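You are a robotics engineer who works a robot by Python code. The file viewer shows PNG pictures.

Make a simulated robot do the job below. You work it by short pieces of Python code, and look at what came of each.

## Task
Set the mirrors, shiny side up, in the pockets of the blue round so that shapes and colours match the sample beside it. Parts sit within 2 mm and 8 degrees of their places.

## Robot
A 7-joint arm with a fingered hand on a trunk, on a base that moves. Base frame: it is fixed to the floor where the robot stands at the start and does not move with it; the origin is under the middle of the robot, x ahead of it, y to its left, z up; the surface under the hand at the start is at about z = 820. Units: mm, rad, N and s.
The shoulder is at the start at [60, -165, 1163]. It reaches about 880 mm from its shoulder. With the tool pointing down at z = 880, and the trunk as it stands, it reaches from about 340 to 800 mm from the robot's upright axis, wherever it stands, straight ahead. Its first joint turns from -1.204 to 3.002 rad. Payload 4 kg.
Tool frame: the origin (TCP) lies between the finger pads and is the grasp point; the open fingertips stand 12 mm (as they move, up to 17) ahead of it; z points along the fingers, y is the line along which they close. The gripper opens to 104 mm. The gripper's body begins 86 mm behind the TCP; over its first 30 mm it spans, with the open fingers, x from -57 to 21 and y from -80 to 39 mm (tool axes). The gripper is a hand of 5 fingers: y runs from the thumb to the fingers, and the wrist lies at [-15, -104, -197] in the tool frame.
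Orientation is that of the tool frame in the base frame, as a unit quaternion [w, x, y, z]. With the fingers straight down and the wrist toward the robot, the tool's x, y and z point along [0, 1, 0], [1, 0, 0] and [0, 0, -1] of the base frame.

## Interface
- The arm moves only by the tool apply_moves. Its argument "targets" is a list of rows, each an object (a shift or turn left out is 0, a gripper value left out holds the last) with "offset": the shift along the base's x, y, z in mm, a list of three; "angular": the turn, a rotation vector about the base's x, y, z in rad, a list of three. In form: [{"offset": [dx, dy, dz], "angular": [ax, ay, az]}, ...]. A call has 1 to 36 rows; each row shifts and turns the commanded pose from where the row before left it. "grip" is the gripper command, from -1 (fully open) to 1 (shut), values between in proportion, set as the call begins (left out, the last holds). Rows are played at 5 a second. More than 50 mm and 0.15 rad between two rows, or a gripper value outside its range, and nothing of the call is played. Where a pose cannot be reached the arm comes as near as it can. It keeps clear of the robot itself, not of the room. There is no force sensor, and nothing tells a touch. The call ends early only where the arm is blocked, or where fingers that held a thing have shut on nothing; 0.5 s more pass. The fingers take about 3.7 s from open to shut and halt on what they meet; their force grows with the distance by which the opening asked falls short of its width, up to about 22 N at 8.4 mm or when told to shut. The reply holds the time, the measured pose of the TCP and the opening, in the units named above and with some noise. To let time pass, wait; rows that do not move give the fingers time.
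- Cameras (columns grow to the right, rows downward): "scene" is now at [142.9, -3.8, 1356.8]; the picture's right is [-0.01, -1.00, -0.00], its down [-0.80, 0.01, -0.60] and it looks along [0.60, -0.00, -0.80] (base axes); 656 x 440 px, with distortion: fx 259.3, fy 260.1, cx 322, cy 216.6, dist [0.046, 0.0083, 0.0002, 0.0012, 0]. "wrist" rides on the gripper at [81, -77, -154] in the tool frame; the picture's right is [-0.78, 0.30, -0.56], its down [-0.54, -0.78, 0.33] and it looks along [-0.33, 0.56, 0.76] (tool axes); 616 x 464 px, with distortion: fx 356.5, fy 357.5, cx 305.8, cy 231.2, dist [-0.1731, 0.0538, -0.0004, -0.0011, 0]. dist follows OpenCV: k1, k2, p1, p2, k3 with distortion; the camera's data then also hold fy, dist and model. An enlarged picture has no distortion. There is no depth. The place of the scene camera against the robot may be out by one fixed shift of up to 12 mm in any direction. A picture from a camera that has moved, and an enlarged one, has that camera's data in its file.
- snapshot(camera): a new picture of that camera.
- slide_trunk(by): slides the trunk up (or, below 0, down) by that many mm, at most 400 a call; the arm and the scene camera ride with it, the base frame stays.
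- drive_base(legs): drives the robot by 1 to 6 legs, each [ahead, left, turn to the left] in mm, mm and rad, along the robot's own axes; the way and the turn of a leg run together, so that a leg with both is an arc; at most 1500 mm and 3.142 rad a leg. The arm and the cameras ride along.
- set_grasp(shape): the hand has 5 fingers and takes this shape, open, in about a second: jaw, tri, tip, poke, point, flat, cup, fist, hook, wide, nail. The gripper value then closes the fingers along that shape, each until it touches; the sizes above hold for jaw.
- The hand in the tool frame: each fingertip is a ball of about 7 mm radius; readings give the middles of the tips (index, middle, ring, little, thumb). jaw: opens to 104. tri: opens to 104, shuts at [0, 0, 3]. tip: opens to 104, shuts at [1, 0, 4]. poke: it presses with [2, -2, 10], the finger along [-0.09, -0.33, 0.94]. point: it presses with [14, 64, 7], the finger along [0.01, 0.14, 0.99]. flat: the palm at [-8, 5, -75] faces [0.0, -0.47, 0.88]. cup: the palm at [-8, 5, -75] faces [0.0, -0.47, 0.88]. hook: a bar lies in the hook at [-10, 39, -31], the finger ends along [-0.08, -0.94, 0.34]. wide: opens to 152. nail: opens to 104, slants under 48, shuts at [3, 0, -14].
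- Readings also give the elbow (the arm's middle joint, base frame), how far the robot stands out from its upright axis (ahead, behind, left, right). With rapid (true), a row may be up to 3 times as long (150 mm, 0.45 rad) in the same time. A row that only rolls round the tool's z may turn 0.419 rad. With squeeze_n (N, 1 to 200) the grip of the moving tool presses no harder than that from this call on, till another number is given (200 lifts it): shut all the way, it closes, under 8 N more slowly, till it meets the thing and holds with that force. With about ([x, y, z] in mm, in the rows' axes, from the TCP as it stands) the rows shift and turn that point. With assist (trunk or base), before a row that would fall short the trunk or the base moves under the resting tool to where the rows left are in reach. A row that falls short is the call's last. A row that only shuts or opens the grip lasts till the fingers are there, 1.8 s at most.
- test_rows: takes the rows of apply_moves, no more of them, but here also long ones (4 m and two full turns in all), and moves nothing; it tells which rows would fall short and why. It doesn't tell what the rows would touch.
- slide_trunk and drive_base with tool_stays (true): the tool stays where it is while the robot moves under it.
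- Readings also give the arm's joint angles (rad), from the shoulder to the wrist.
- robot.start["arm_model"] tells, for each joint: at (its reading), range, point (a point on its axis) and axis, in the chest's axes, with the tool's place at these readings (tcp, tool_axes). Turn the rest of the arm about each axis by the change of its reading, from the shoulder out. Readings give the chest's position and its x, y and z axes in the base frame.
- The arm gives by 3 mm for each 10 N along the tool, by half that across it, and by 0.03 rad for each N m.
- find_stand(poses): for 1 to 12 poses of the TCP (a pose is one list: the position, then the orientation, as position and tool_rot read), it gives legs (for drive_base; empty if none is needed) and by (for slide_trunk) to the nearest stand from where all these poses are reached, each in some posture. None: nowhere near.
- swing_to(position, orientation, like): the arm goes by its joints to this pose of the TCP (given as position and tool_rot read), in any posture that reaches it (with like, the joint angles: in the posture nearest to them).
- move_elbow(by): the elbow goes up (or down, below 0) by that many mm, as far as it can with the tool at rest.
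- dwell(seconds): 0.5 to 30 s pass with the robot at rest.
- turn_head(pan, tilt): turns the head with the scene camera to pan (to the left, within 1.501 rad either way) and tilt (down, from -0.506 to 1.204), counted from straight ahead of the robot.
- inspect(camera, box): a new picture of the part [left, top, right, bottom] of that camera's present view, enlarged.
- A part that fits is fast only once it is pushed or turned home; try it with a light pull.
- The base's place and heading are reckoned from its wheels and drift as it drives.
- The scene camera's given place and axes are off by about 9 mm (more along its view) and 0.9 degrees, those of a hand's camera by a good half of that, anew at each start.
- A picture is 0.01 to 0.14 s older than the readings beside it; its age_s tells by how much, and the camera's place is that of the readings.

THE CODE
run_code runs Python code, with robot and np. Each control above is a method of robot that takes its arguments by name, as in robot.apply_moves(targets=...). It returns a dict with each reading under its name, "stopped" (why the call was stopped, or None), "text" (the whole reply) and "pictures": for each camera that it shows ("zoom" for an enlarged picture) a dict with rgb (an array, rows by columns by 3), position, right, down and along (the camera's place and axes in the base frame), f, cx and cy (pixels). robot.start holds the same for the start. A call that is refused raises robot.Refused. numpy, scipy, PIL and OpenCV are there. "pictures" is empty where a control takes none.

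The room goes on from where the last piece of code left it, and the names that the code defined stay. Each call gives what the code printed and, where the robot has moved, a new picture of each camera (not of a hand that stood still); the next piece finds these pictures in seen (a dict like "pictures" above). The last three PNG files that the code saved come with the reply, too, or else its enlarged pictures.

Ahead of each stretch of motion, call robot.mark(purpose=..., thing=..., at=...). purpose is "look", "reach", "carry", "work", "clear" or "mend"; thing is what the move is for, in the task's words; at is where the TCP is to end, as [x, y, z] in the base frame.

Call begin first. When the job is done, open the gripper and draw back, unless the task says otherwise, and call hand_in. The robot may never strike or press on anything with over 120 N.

Request:
begin()

```text
The code runs in /workdir/runs/start0.
time_s: 0.0
position: [519.6, -54.5, 1082.9]
tool_rot: [-0.001, 0.707, 0.707, -0.001]
width: 103.9
shape: jaw
fingertips: [[5.7, 58.6, 2.3], [-11.5, 59.2, 4.4], [-28.2, 58.8, 0.0], [-43.2, 56.6, -19.6], [0.1, -58.6, 2.0]]
joint angles: [1.504, 0.635, -1.107, 2.025, -2.084, 1.796, -1.946]
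elbow: [344.9, -351.1, 1150.1]
trunk travel left (down, up): [-658.0, 252.0]
robot x, y, heading: [3.4, -0.2, -0.002]
stands out: [595.0, 240.0, 240.0, 429.0]
chest position: [3.3, -2.0, 1163.0]
chest axes: [[1.0, 0.0, -0.0027], [0.0, 1.0, 0.0022], [0.0027, -0.0022, 1.0]]
head pan, tilt: [-0.01, 0.922]
at 0 s; pictures: scene, wrist
```

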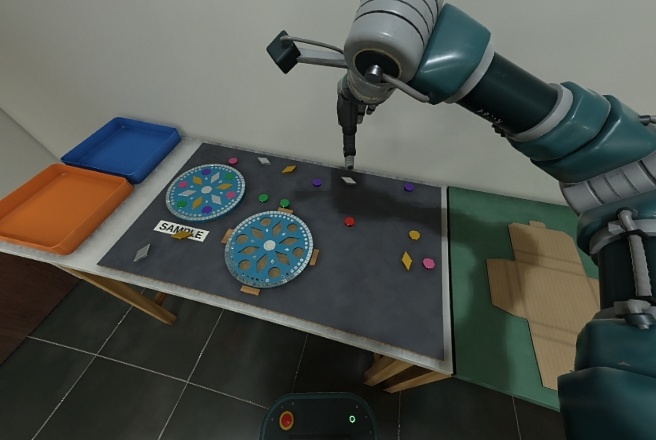

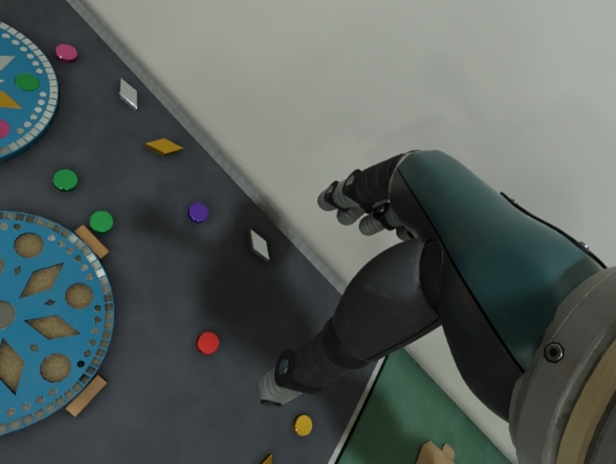

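```python
print(robot.start.keys())
for k,v in robot.start.items():
    if k not in ('pictures',): print(k, v)
for c,p in robot.start['pictures'].items():
    print(c, {k:(v if k!='rgb' else v.shape) for k,v in p.items()})
from PIL import Image
def save(p,n):
    Image.fromarray(np.asarray(p['rgb']).astype(np.uint8)).save(n)
Z={}
for n,b in dict(sample=[155,150,260,235],round=[210,195,330,300],all=[90,120,460,370]).items():
    r=robot.inspect(camera='scene',box=b)
    Z[n]=r['pictures']['zoom']; save(Z[n],n+'.png')
    print({k:(v if k!='rgb' else v.shape) for k,v in Z[n].items()})
print(r['text'])
```

```text
dict_keys(['stopped', 'text', 'time_s', 'position', 'tool_rot', 'width', 'shape', 'fingertips', 'joint angles', 'elbow', 'trunk travel left (down, up)', 'robot x, y, heading', 'stands out', 'chest position', 'chest axes', 'head pan, tilt', 'pictures', 'arm_model'])
stopped None
text time_s: 0.0
position: [519.6, -54.5, 1082.9]
tool_rot: [-0.001, 0.707, 0.707, -0.001]
width: 103.9
shape: jaw
fingertips: [[5.7, 58.6, 2.3], [-11.5, 59.2, 4.4], [-28.2, 58.8, 0.0], [-43.2, 56.6, -19.6], [0.1, -58.6, 2.0]]
joint angles: [1.504, 0.635, -1.107, 2.025, -2.084, 1.796, -1.946]
elbow: [344.9, -351.1, 1150.1]
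trunk travel left (down, up): [-658.0, 252.0]
robot x, y, heading: [3.4, -0.2, -0.002]
stands out: [595.0, 240.0, 240.0, 429.0]
chest position: [3.3, -2.0, 1163.0]
chest axes: [[1.0, 0.0, -0.0027], [0.0, 1.0, 0.0022], [0.0027, -0.0022, 1.0]]
head pan, tilt: [-0.01, 0.922]
time_s 0.0
position [519.6, -54.5, 1082.9]
tool_rot [-0.001, 0.707, 0.707, -0.001]
width 103.9
shape jaw
fingertips [[5.7, 58.6, 2.3], [-11.5, 59.2, 4.4], [-28.2, 58.8, 0.0], [-43.2, 56.6, -19.6], [0.1, -58.6, 2.0]]
joint angles [1.504, 0.635, -1.107, 2.025, -2.084, 1.796, -1.946]
elbow [344.9, -351.1, 1150.1]
trunk travel left (down, up) [-658.0, 252.0]
robot x, y, heading [3.4, -0.2, -0.002]
stands out [595.0, 240.0, 240.0, 429.0]
chest position [3.3, -2.0, 1163.0]
chest axes [[1.0, 0.0, -0.0027], [0.0, 1.0, 0.0022], [0.0027, -0.0022, 1.0]]
head pan, tilt [-0.01, 0.922]
arm_model {'at': [1.5043, 0.63495, -1.10724, 2.02511, -2.0834, 1.79647, -1.94587], 'range': [[-1.15192, 2.96706], [-0.40143, 2.56563], [-2.56563, 2.56563], [0.03491, 2.51327], [-2.86234, 2.86234], [-2.00713, 2.00713], [-3.00197, 3.00197]], 'point': [[56.9, -92.5, 0.3], [56.9, -162.5, 0.4], [138.8, -223.0, -4.7], [341.2, -349.8, -8.4], [375.8, -261.1, 34.4], [408.2, -63.5, 119.5], [441.4, -63.7, 75.7]], 'axis': [[0.0, -1.0, 0.0022], [-0.0637, -0.0021, -0.998], [0.8034, -0.5933, -0.05], [-0.2078, -0.3581, 0.9103], [0.1488, 0.9082, 0.3912], [-0.7406, 0.3645, -0.5644], [0.6053, -0.0027, -0.796]], 'slides': [False, False, False, False, False, False, False], 'tcp': [513.5, -49.2, -77.3], 'tool_axes': [[0.0, 1.0, -0.0033], [1.0, 0.0, 0.0044], [0.0044, -0.0033, -1.0]]}
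scene {'position': array([ 142.9,   -3.8, 1356.8]), 'right': array([-0.0097, -1.    , -0.0021]), 'down': array([-0.7985,  0.009 , -0.6019]), 'along': array([ 0.6019, -0.0041, -0.7986]), 'f': 259.3, 'cx': 322.0, 'cy': 216.6, 'fy': 260.1, 'dist': array([0.046 , 0.0083, 0.0002, 0.0012, 0.    ]), 'model': 'radial', 'age_s': 0.022, 'rgb': (440, 656, 3)}
wrist {'position': array([ 442. ,   26.4, 1237. ]), 'right': array([ 0.2954, -0.7769,  0.556 ]), 'down': array([-0.7774, -0.5338, -0.3329]), 'along': array([ 0.5554, -0.334 , -0.7616]), 'f': 356.5, 'cx': 305.8, 'cy': 231.2, 'fy': 357.5, 'dist': array([-0.1731,  0.0538, -0.0004, -0.0011,  0.    ]), 'model': 'radial', 'age_s': 0.044, 'rgb': (464, 616, 3)}
{'position': array([ 142.9,   -3.8, 1356.8]), 'right': array([-0.0097, -1.    , -0.0021]), 'down': array([-0.7985,  0.009 , -0.6019]), 'along': array([ 0.6019, -0.0041, -0.7986]), 'f': 1364.6, 'cx': 922.2, 'cy': 347.4, 'age_s': 0.022, 'rgb': (444, 656, 3)}
{'position': array([ 142.9,   -3.8, 1356.8]), 'right': array([-0.0097, -1.    , -0.0021]), 'down': array([-0.7985,  0.009 , -0.6019]), 'along': array([ 0.6019, -0.0041, -0.7986]), 'f': 1103.7, 'cx': 547.6, 'cy': 91.4, 'age_s': 0.022, 'rgb': (444, 656, 3)}
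{'position': array([ 142.9,   -3.8, 1356.8]), 'right': array([-0.0097, -1.    , -0.0021]), 'down': array([-0.7985,  0.009 , -0.6019]), 'along': array([ 0.6019, -0.0041, -0.7986]), 'f': 468.1, 'cx': 407.3, 'cy': 172.5, 'age_s': 0.022, 'rgb': (444, 656, 3)}
1.81 times; it has an f, cx and cy of its own
at 0 s; pictures: sample.png, round.png, all.png
```

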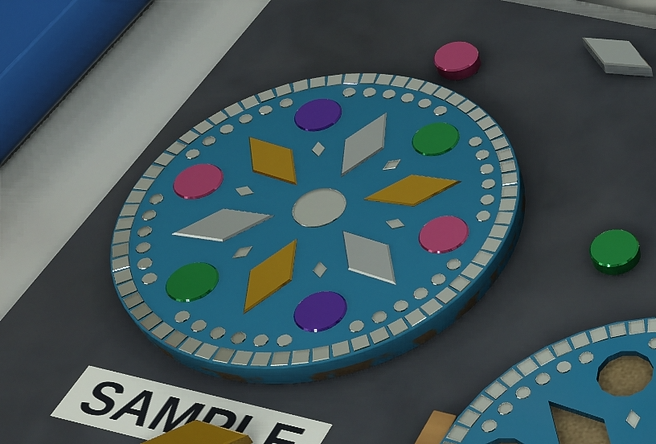

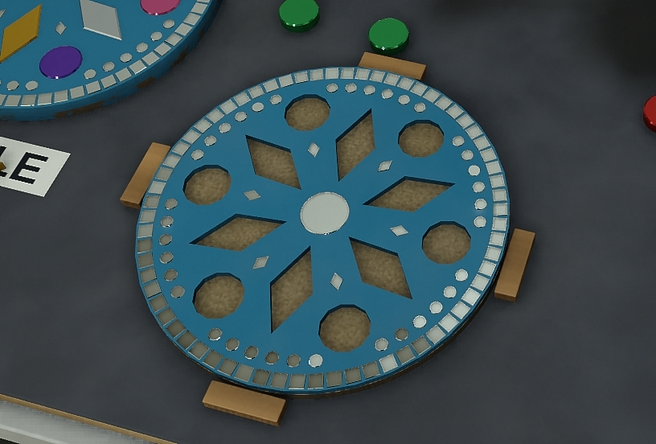

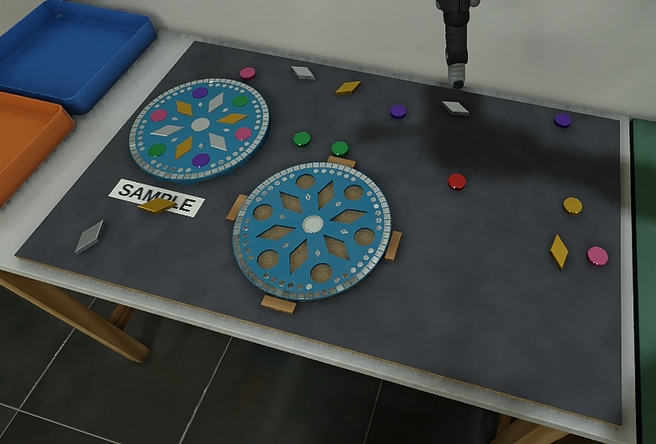

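```python
pix=dict(pinkA=(233,161),silvA=(264,160),goldA=(289,169),purpA=(317,183),silvB=(349,180),purpB=(409,187),greenA=(263,198),greenB=(284,203),red=(349,222),yellow=(414,235),goldB=(407,261),pinkB=(429,263),goldC=(182,235),silvC=(142,253))
ZP={}
tiles=[]
for n,(u,v) in pix.items():
    r=robot.inspect(camera='scene',box=[u-27,v-18,u+27,v+18])
    ZP[n]=r['pictures']['zoom']
    tiles.append(np.asarray(Image.fromarray(ZP[n]['rgb']).crop((128,60,528,384))))
print(r['text'],ZP[n]['rgb'].shape,ZP[n]['f'])
tiles+= [np.zeros_like(tiles[0])]*2
Image.fromarray(np.vstack([np.hstack(tiles[i*4:i*4+4]) for i in range(2)])).save('t1.png')
Image.fromarray(np.vstack([np.hstack(tiles[i*4:i*4+4]) for i in range(2,4)])).save('t2.png')
```

```text
12.51 times; it has an f, cx and cy of its own (444, 656, 3) 3243.1
at 0 s; pictures: t1.png, t2.png
```

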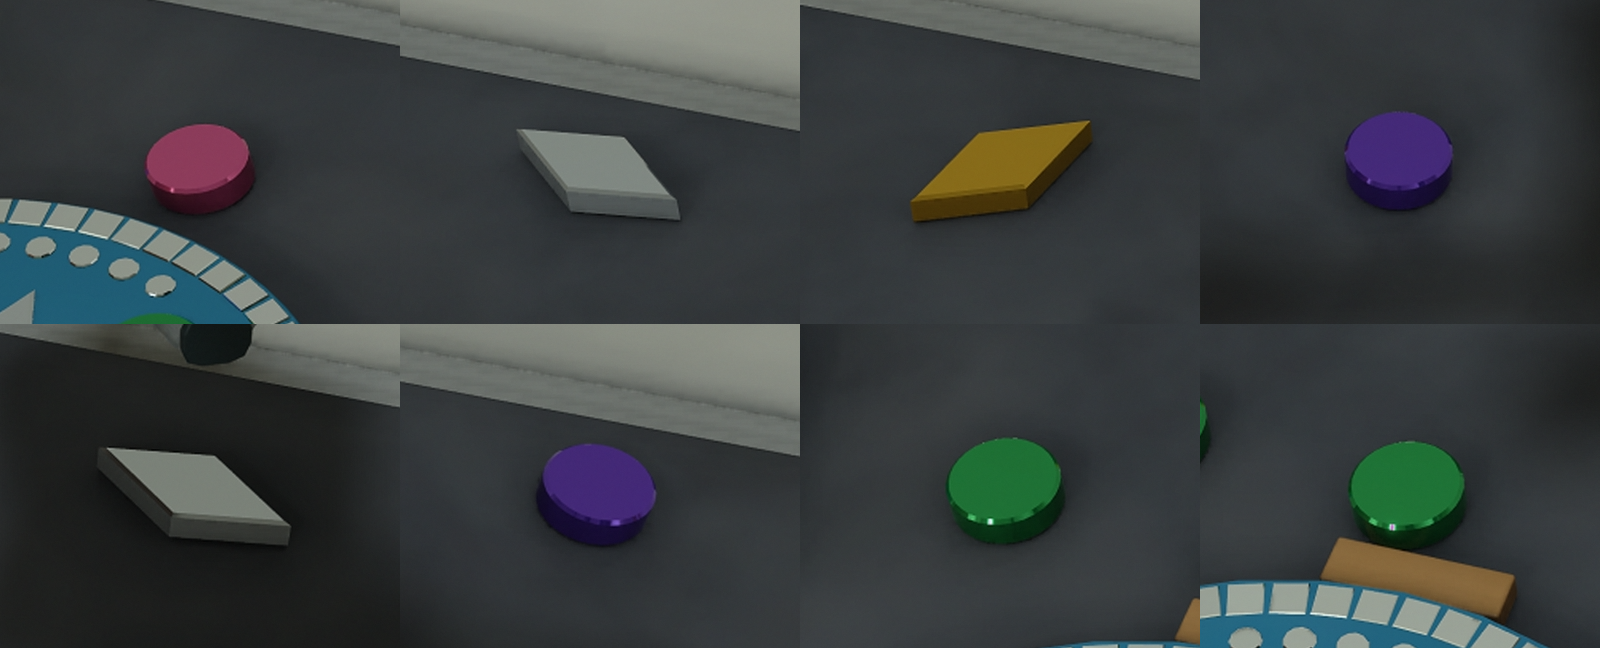

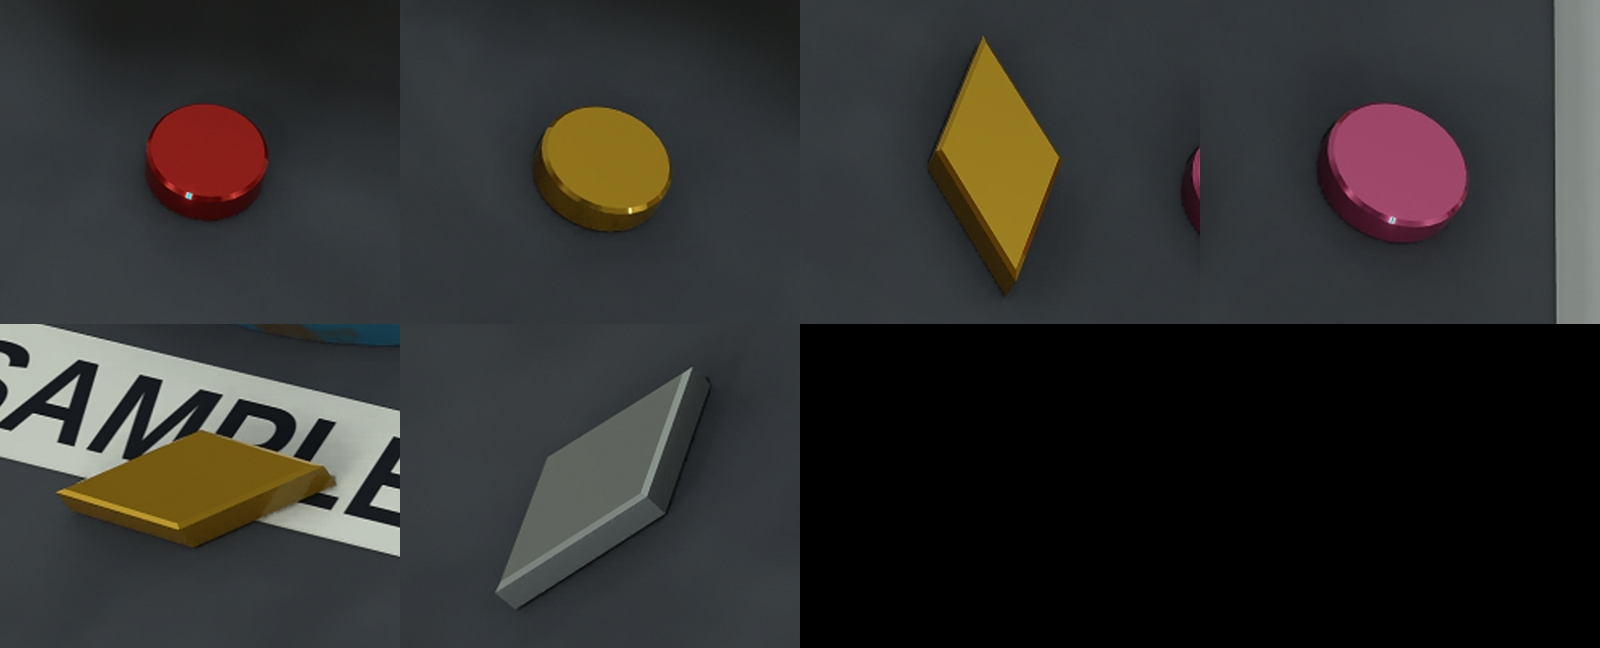

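```python
import cv2, pickle
from scipy.spatial.transform import Rotation as Rot
from scipy.optimize import least_squares
np.set_printoptions(precision=3,suppress=True,linewidth=160)
def camR(p):
    M=np.array([p['right'],p['down'],p['along']],float).T
    U,_,Vt=np.linalg.svd(M); return U@Vt
def proj(p,X,R=None,C=None):
    R=camR(p) if R is None else R; C=np.asarray(p['position'],float) if C is None else C
    X=np.asarray(X,float); q=(X-C)@R
    x=q[...,0]/q[...,2]; y=q[...,1]/q[...,2]
    if 'dist' in p:
        k1,k2,p1,p2,k3=p['dist']; r2=x*x+y*y; g=1+k1*r2+k2*r2*r2+k3*r2**3
        x,y=x*g+2*p1*x*y+p2*(r2+2*x*x), y*g+p1*(r2+2*y*y)+2*p2*x*y
    return np.stack([p['f']*x+p['cx'],p.get('fy',p['f'])*y+p['cy']],-1)
def norm_xy(p,uv):
    uv=np.asarray(uv,float).reshape(-1,2)
    K=np.array([[p['f'],0,p['cx']],[0,p.get('fy',p['f']),p['cy']],[0,0,1]])
    if 'dist' in p:
        return cv2.undistortPointsIter(uv.reshape(-1,1,2),K,np.asarray(p['dist'],float),None,None,(3,100,1e-10)).reshape(-1,2)
    return (uv-K[:2,2])/[K[0,0],K[1,1]]
def back(p,uv,z,R=None,C=None):
    R=camR(p) if R is None else R; C=np.asarray(p['position'],float) if C is None else C
    xy=norm_xy(p,uv); d=np.c_[xy,np.ones(len(xy))]@R.T
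    return C+d*((z-C[2])/d[:,2])[:,None]
S0=robot.start['pictures']['scene']; W0=robot.start['pictures']['wrist']
for n,uv in pix.items():
    X=back(S0,uv,825)[0]; print(n,X,proj(W0,X))
MS=[]
for u in range(110,440,80):
    for v in range(140,300,52):
        r=robot.inspect(camera='scene',box=[u,v,u+109,v+73]); MS.append(r['pictures']['zoom'])
def ortho(ps,xr,yr,z,s=2,cams=None):
    xs=np.arange(xr[1],xr[0],-1/s); ys=np.arange(yr[1],yr[0],-1/s)
    G=np.stack(np.broadcast_arrays(xs[:,None],ys[None,:],z),-1)
    out=np.zeros(G.shape,np.uint8); best=np.zeros(G.shape[:2])
    for i,p in enumerate(ps):
        uv=(proj(p,G) if cams is None else proj(p,G,*cams[i])).astype(np.float32); h,w=p['rgb'].shape[:2]
        m=np.minimum(np.minimum(uv[...,0],w-1-uv[...,0]),np.minimum(uv[...,1],h-1-uv[...,1]))
        im=cv2.remap(p['rgb'],uv[...,0],uv[...,1],cv2.INTER_LINEAR)
        k=m>best; out[k]=im[k]; best[k]=m[k]
    return out
Image.fromarray(ortho(MS,(330,800),(-330,520),826,2)).save('o.png')
```

```text
pinkA [757.838 262.144 825.   ] [59.512 49.968]
silvA [761.954 168.921 825.   ] [122.313  90.516]
goldA [721.541  89.912 825.   ] [155.959 143.709]
purpA [663.145   6.526 825.   ] [188.648 212.049]
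silvB [673.843 -85.193 825.   ] [251.09  243.421]
purpB [ 643.976 -249.85   825.   ] [336.488 318.154]
greenA [608.47  152.792 825.   ] [ 56.028 177.364]
greenB [590.247  94.584 825.   ] [ 91.845 218.093]
red [525.929 -74.576 825.   ] [195.591 341.555]
yellow [ 485.646 -228.556  825.   ] [291.177 423.117]
goldB [ 416.352 -197.279  825.   ] [250.57  473.608]
pinkB [ 411.243 -244.935  825.   ] [282.576 488.59 ]
goldC [492.169 331.917 825.   ] [-424.006  125.651]
silvC [444.789 405.319 825.   ] [-2582.419  -142.41 ]
at 0 s; pictures: o.png
```

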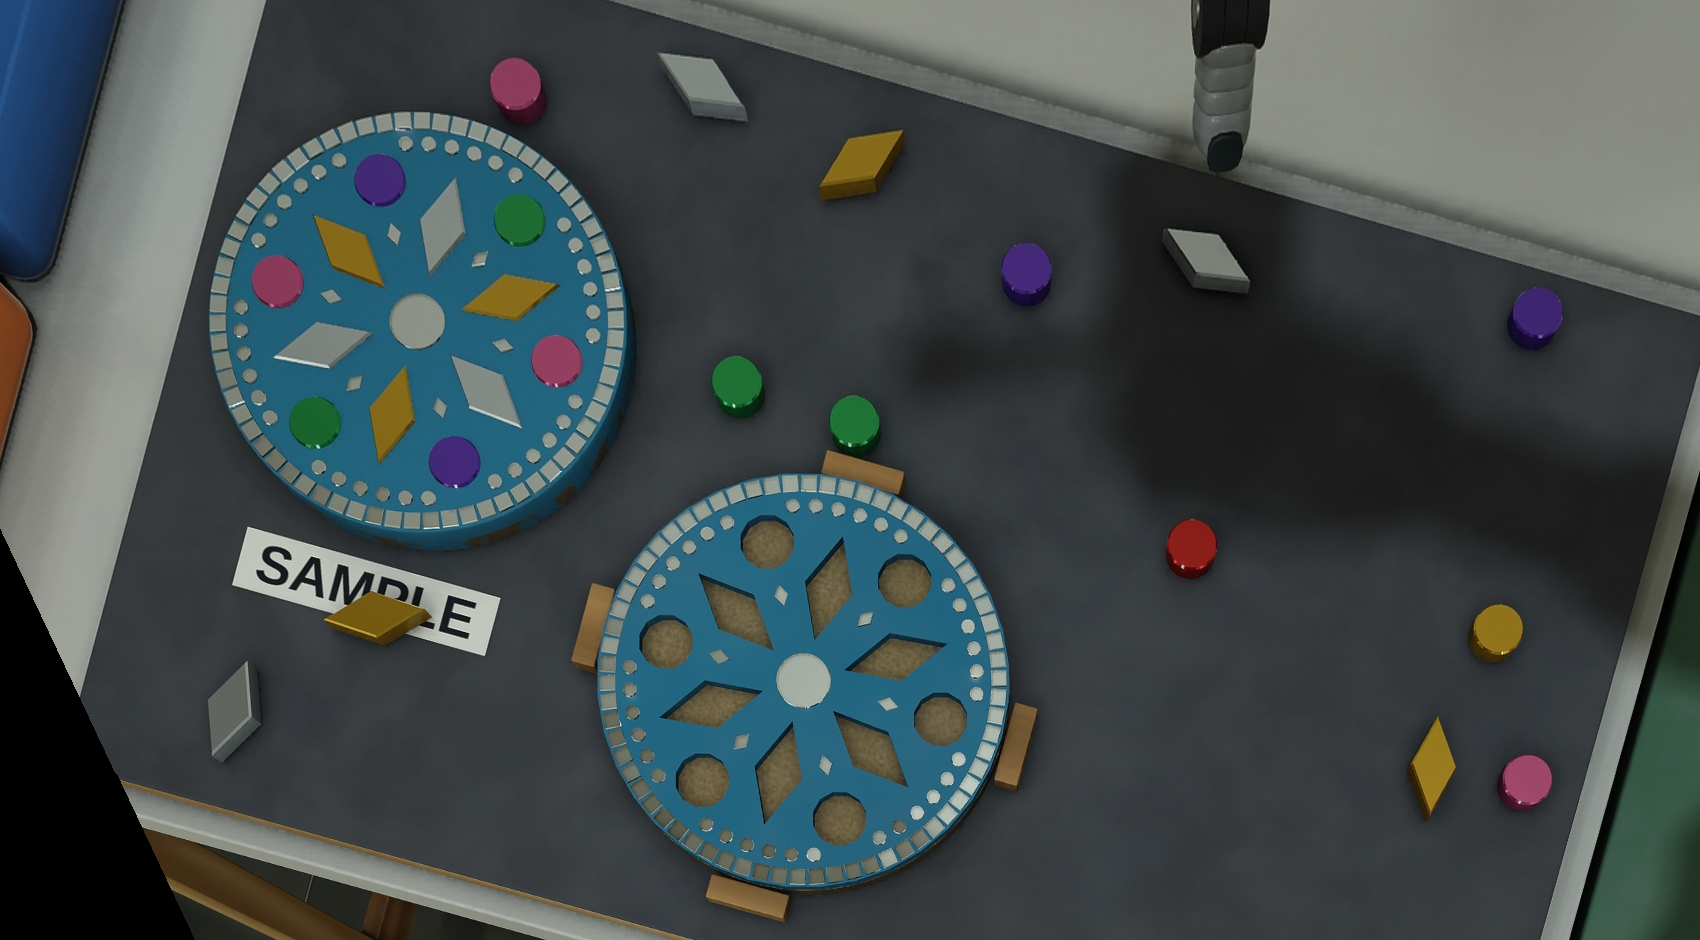

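```python
Image.fromarray(cv2.resize(np.clip((S0['rgb']/255.)**0.7*255,0,255).astype(np.uint8),None,fx=2.4,fy=2.4,interpolation=cv2.INTER_CUBIC)).save('a.png')
def enh(im,s1=2,s2=25,g=14):
    gimg=im.astype(np.float32).mean(2)
    return np.clip(128+g*(cv2.GaussianBlur(gimg,(0,0),s1)-cv2.medianBlur(gimg.astype(np.uint8),61).astype(np.float32)),0,255).astype(np.uint8)
Image.fromarray(cv2.resize(enh(S0['rgb']),None,fx=2,fy=2)).save('b.png')
Image.fromarray(cv2.resize(enh(W0['rgb']),None,fx=2,fy=2)).save('c.png')
```

```text
at 0 s; pictures: a.png, b.png, c.png
```

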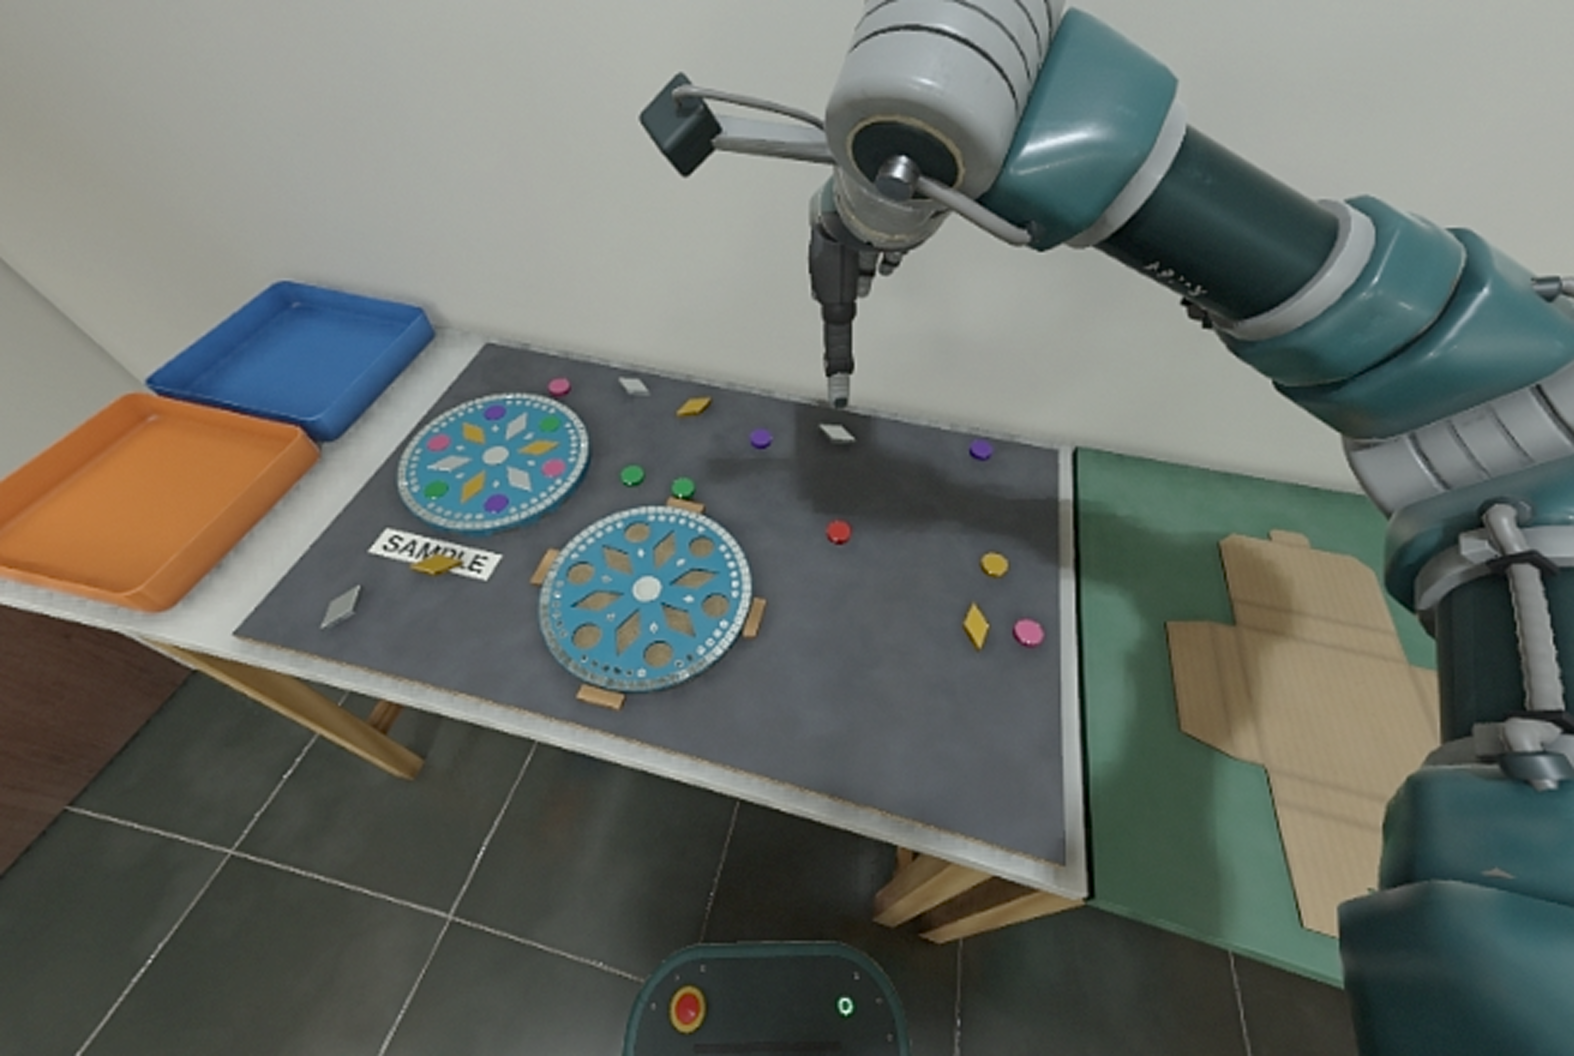

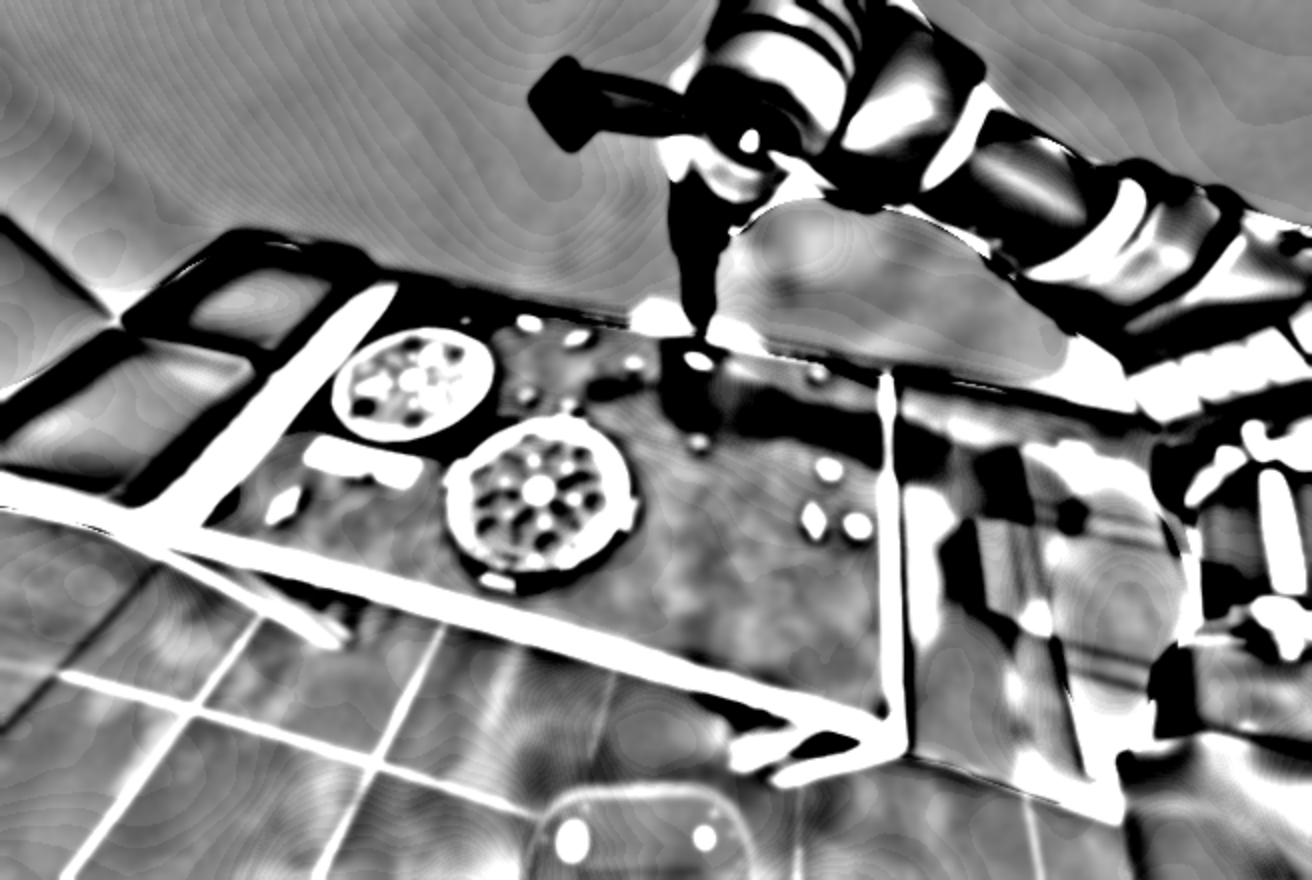

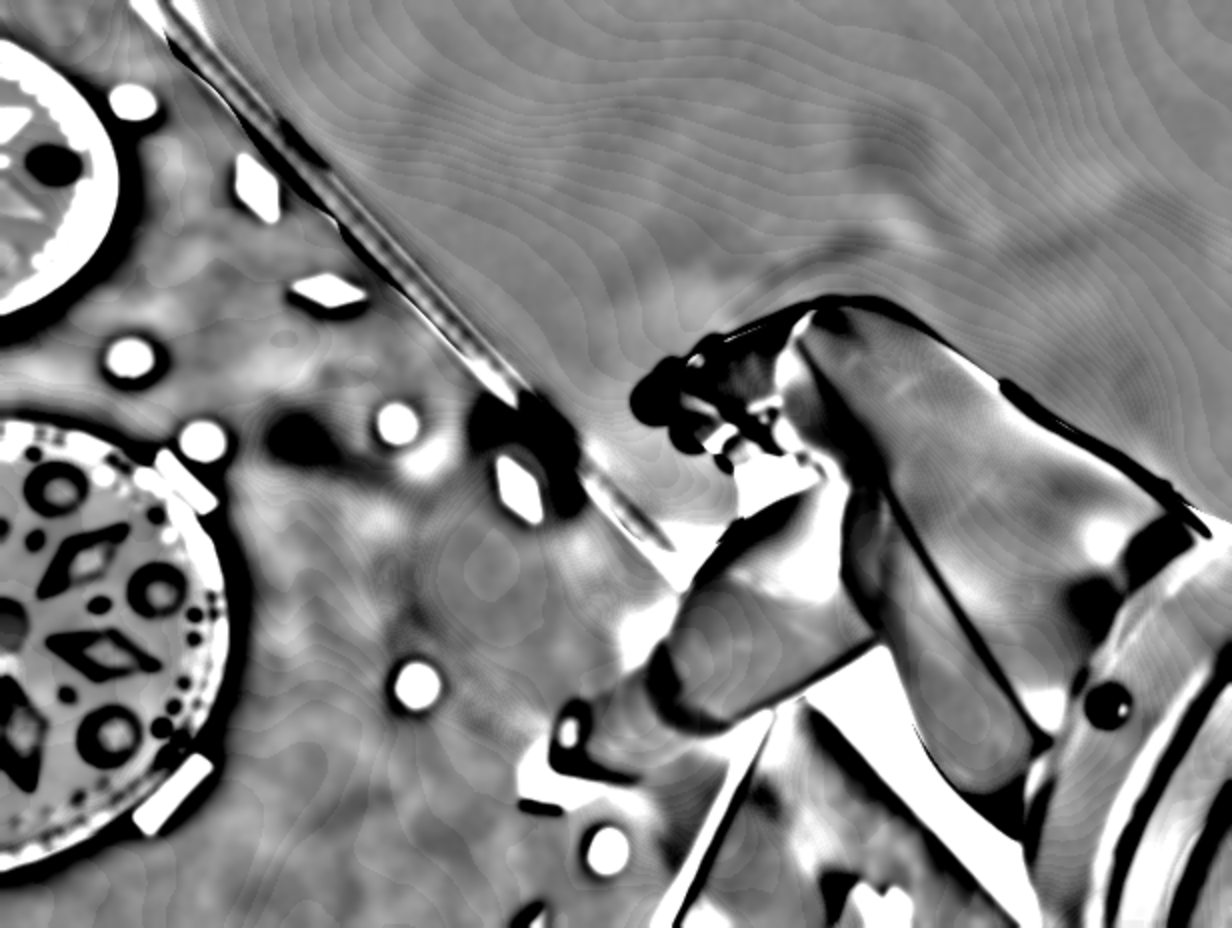

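```python
def gam(im,g=0.7): return np.clip((im/255.)**g*255,0,255).astype(np.uint8)
a=robot.inspect(camera='scene',box=[300,145,409,218])['pictures']['zoom']
b=robot.inspect(camera='wrist',box=[190,160,350,280])['pictures']['zoom']
c=robot.inspect(camera='scene',box=[110,100,219,173])['pictures']['zoom']
d=robot.inspect(camera='scene',box=[400,160,509,233])['pictures']['zoom']
print(b['rgb'].shape)
Image.fromarray(gam(np.hstack([a['rgb'],c['rgb'],d['rgb']]))).save('a.png')
Image.fromarray(gam(b['rgb'])).save('b.png')
MW=[]
for u in range(0,300,75):
    for v in range(20,400,55):
        MW.append(robot.inspect(camera='wrist',box=[u,v,u+110,v+83])['pictures']['zoom'])
for u in range(0,300,75): MW.append(robot.inspect(camera='wrist',box=[u,380,u+110,463])['pictures']['zoom'])
Image.fromarray(ortho(MW,(330,800),(-330,520),826,2)).save('o.png')
print([m['position'] for m in MW[:4]],[m['along'] for m in MW[:4]])
print('left wall base',back(S0,[(0,366),(80,281)],0))
print('corner az',back(S0,[(0,108),(59,160)],0), back(S0,[(0,108),(59,160)],820))
print('far edge',back(S0,[(184,137),(447,186),(560,205)],820))
```

```text
(462, 616, 3)
[array([ 442. ,   26.4, 1237. ]), array([ 442. ,   26.4, 1237. ]), array([ 442. ,   26.4, 1237. ]), array([ 442. ,   26.4, 1237. ])] [array([ 0.555, -0.334, -0.762]), array([ 0.555, -0.334, -0.762]), array([ 0.555, -0.334, -0.762]), array([ 0.555, -0.334, -0.762])]
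left wall base [[ 377.727 1387.       0.   ]
 [ 751.289 1286.453    0.   ]]
corner az [[2359.744 2742.158    0.   ]
 [1711.961 1936.493    0.   ]] [[1019.965 1082.602  820.   ]
 [ 763.678  763.851  820.   ]]
far edge [[ 881.12   446.675  820.   ]
 [ 650.623 -357.637  820.   ]
 [ 577.864 -616.29   820.   ]]
at 0 s; pictures: a.png, b.png, o.png
```

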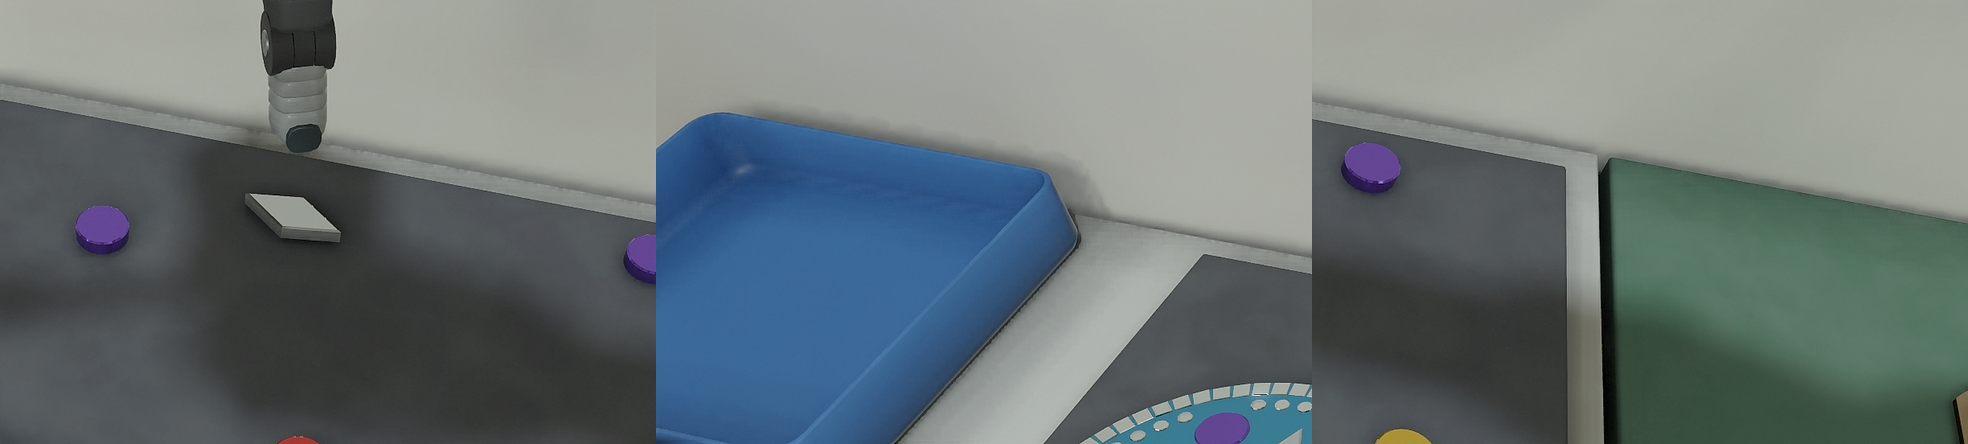

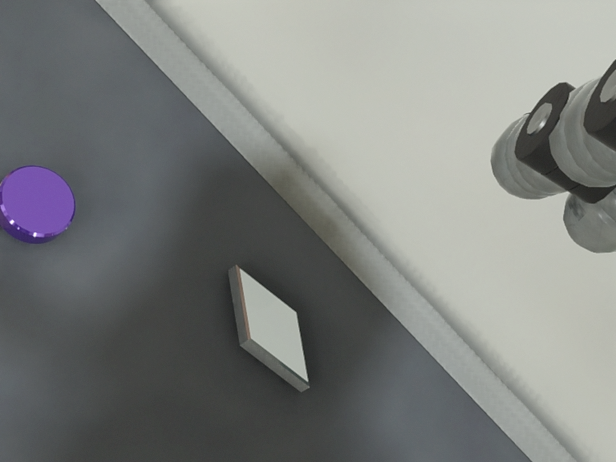

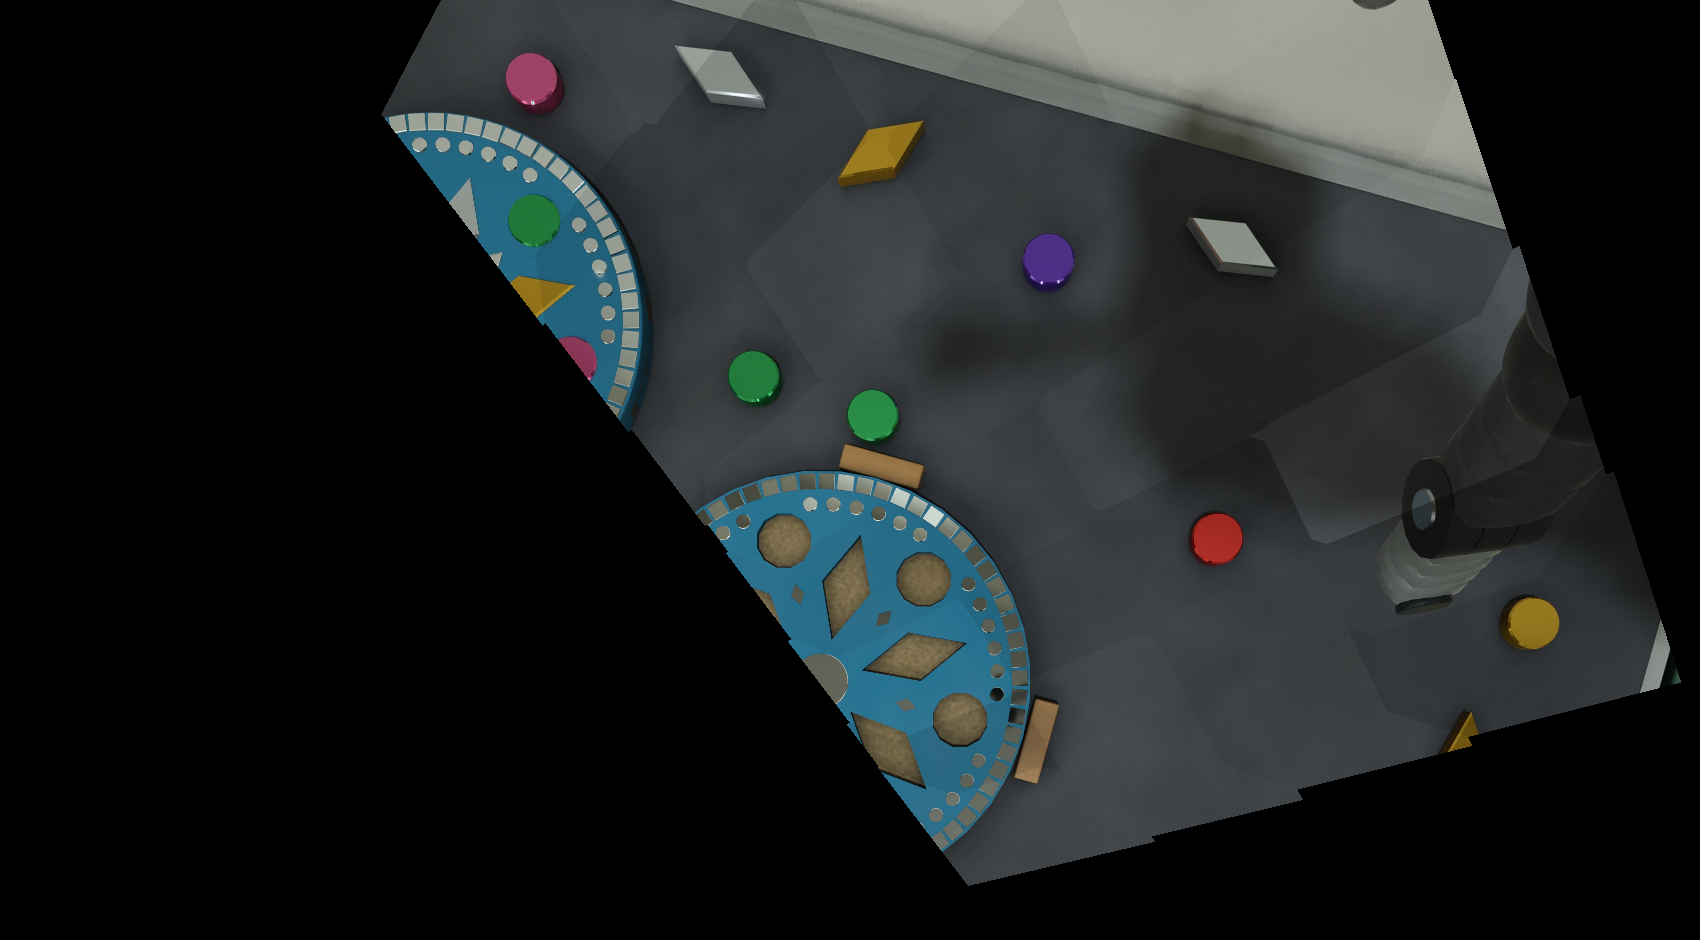

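```python
R0=np.array([[0,1,0],[1,0,0],[0,0,-1.]]).T
def Rz(a): return Rot.from_rotvec([0,0,a]).as_matrix()
def q2R(q): return Rot.from_quat([q[1],q[2],q[3],q[0]]).as_matrix()
def R2q(R):
    q=Rot.from_matrix(R).as_quat(); return [float(q[3]),float(q[0]),float(q[1]),float(q[2])]
P0=np.array(robot.start['position'])
rough={n:back(S0,uv,826)[0] for n,uv in pix.items()}
import time
t=time.time()
r=robot.test_rows(targets=[dict(offset=list(map(float,rough['pinkA']-P0)),angular=[0,0,0.8])])
print(time.time()-t,r)
r=robot.test_rows(targets=[dict(offset=list(map(float,rough['greenB']-P0)),angular=[0,0,1.2])])
print(r)
poses=[list(map(float,rough[n]))+R2q(Rz(np.radians(a))@R0) for n,a in dict(pinkA=50,silvA=10,goldA=10,purpB=10,pinkB=10,silvC=50,greenB=70).items()]
print(robot.find_stand(poses=poses))
```

```text
0.5600314140319824 {'stopped': None, 'text': 'would fall short: row 1 (row 1: joint 7 at its end (1 is at the shoulder); short by 93.0 mm and 0.157 rad; no clear posture reaches the last pose from here; it does with the base 200.0 mm ahead and 0.0 to the left; with assist the robot looks for a place from which the rows are in reach)\nfingertips at the last pose, as now bent (base frame): [[791.0, 309.0, 824.0], [804.0, 298.0, 823.0], [816.0, 286.0, 827.0], [826.0, 274.0, 846.0], [714.0, 221.0, 825.0]]', 'would fall short': 'row 1 (row 1: joint 7 at its end (1 is at the shoulder); short by 93.0 mm and 0.157 rad; no clear posture reaches the last pose from here; it does with the base 200.0 mm ahead and 0.0 to the left; with assist the robot looks for a place from which the rows are in reach)', 'fingertips at the last pose, as now bent (base frame)': [[791.0, 309.0, 824.0], [804.0, 298.0, 823.0], [816.0, 286.0, 827.0], [826.0, 274.0, 846.0], [714.0, 221.0, 825.0]], 'pictures':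 {}}
{'stopped': None, 'text': 'would fall short: row 1 (row 1: joint 7 at its end (1 is at the shoulder); short by 46.0 mm and 0.192 rad; another posture of the arm reaches the last pose; with assist the robot looks for a place from which the rows are in reach)\nfingertips at the last pose, as now bent (base frame): [[603.0, 152.0, 824.0], [620.0, 147.0, 823.0], [635.0, 141.0, 827.0], [649.0, 134.0, 846.0], [567.0, 41.0, 825.0]]', 'would fall short': 'row 1 (row 1: joint 7 at its end (1 is at the shoulder); short by 46.0 mm and 0.192 rad; another posture of the arm reaches the last pose; with assist the robot looks for a place from which the rows are in reach)', 'fingertips at the last pose, as now bent (base frame)': [[603.0, 152.0, 824.0], [620.0, 147.0, 823.0], [635.0, 141.0, 827.0], [649.0, 134.0, 846.0], [567.0, 41.0, 825.0]], 'pictures': {}}
{'stopped': None, 'text': 'legs: [[150.0, 150.0, 0.0]]\nby: -100.0', 'legs': [[150.0, 150.0, 0.0]], 'by': -100.0, 'pictures': {}}
at 0 s; pictures: scene, wrist
```

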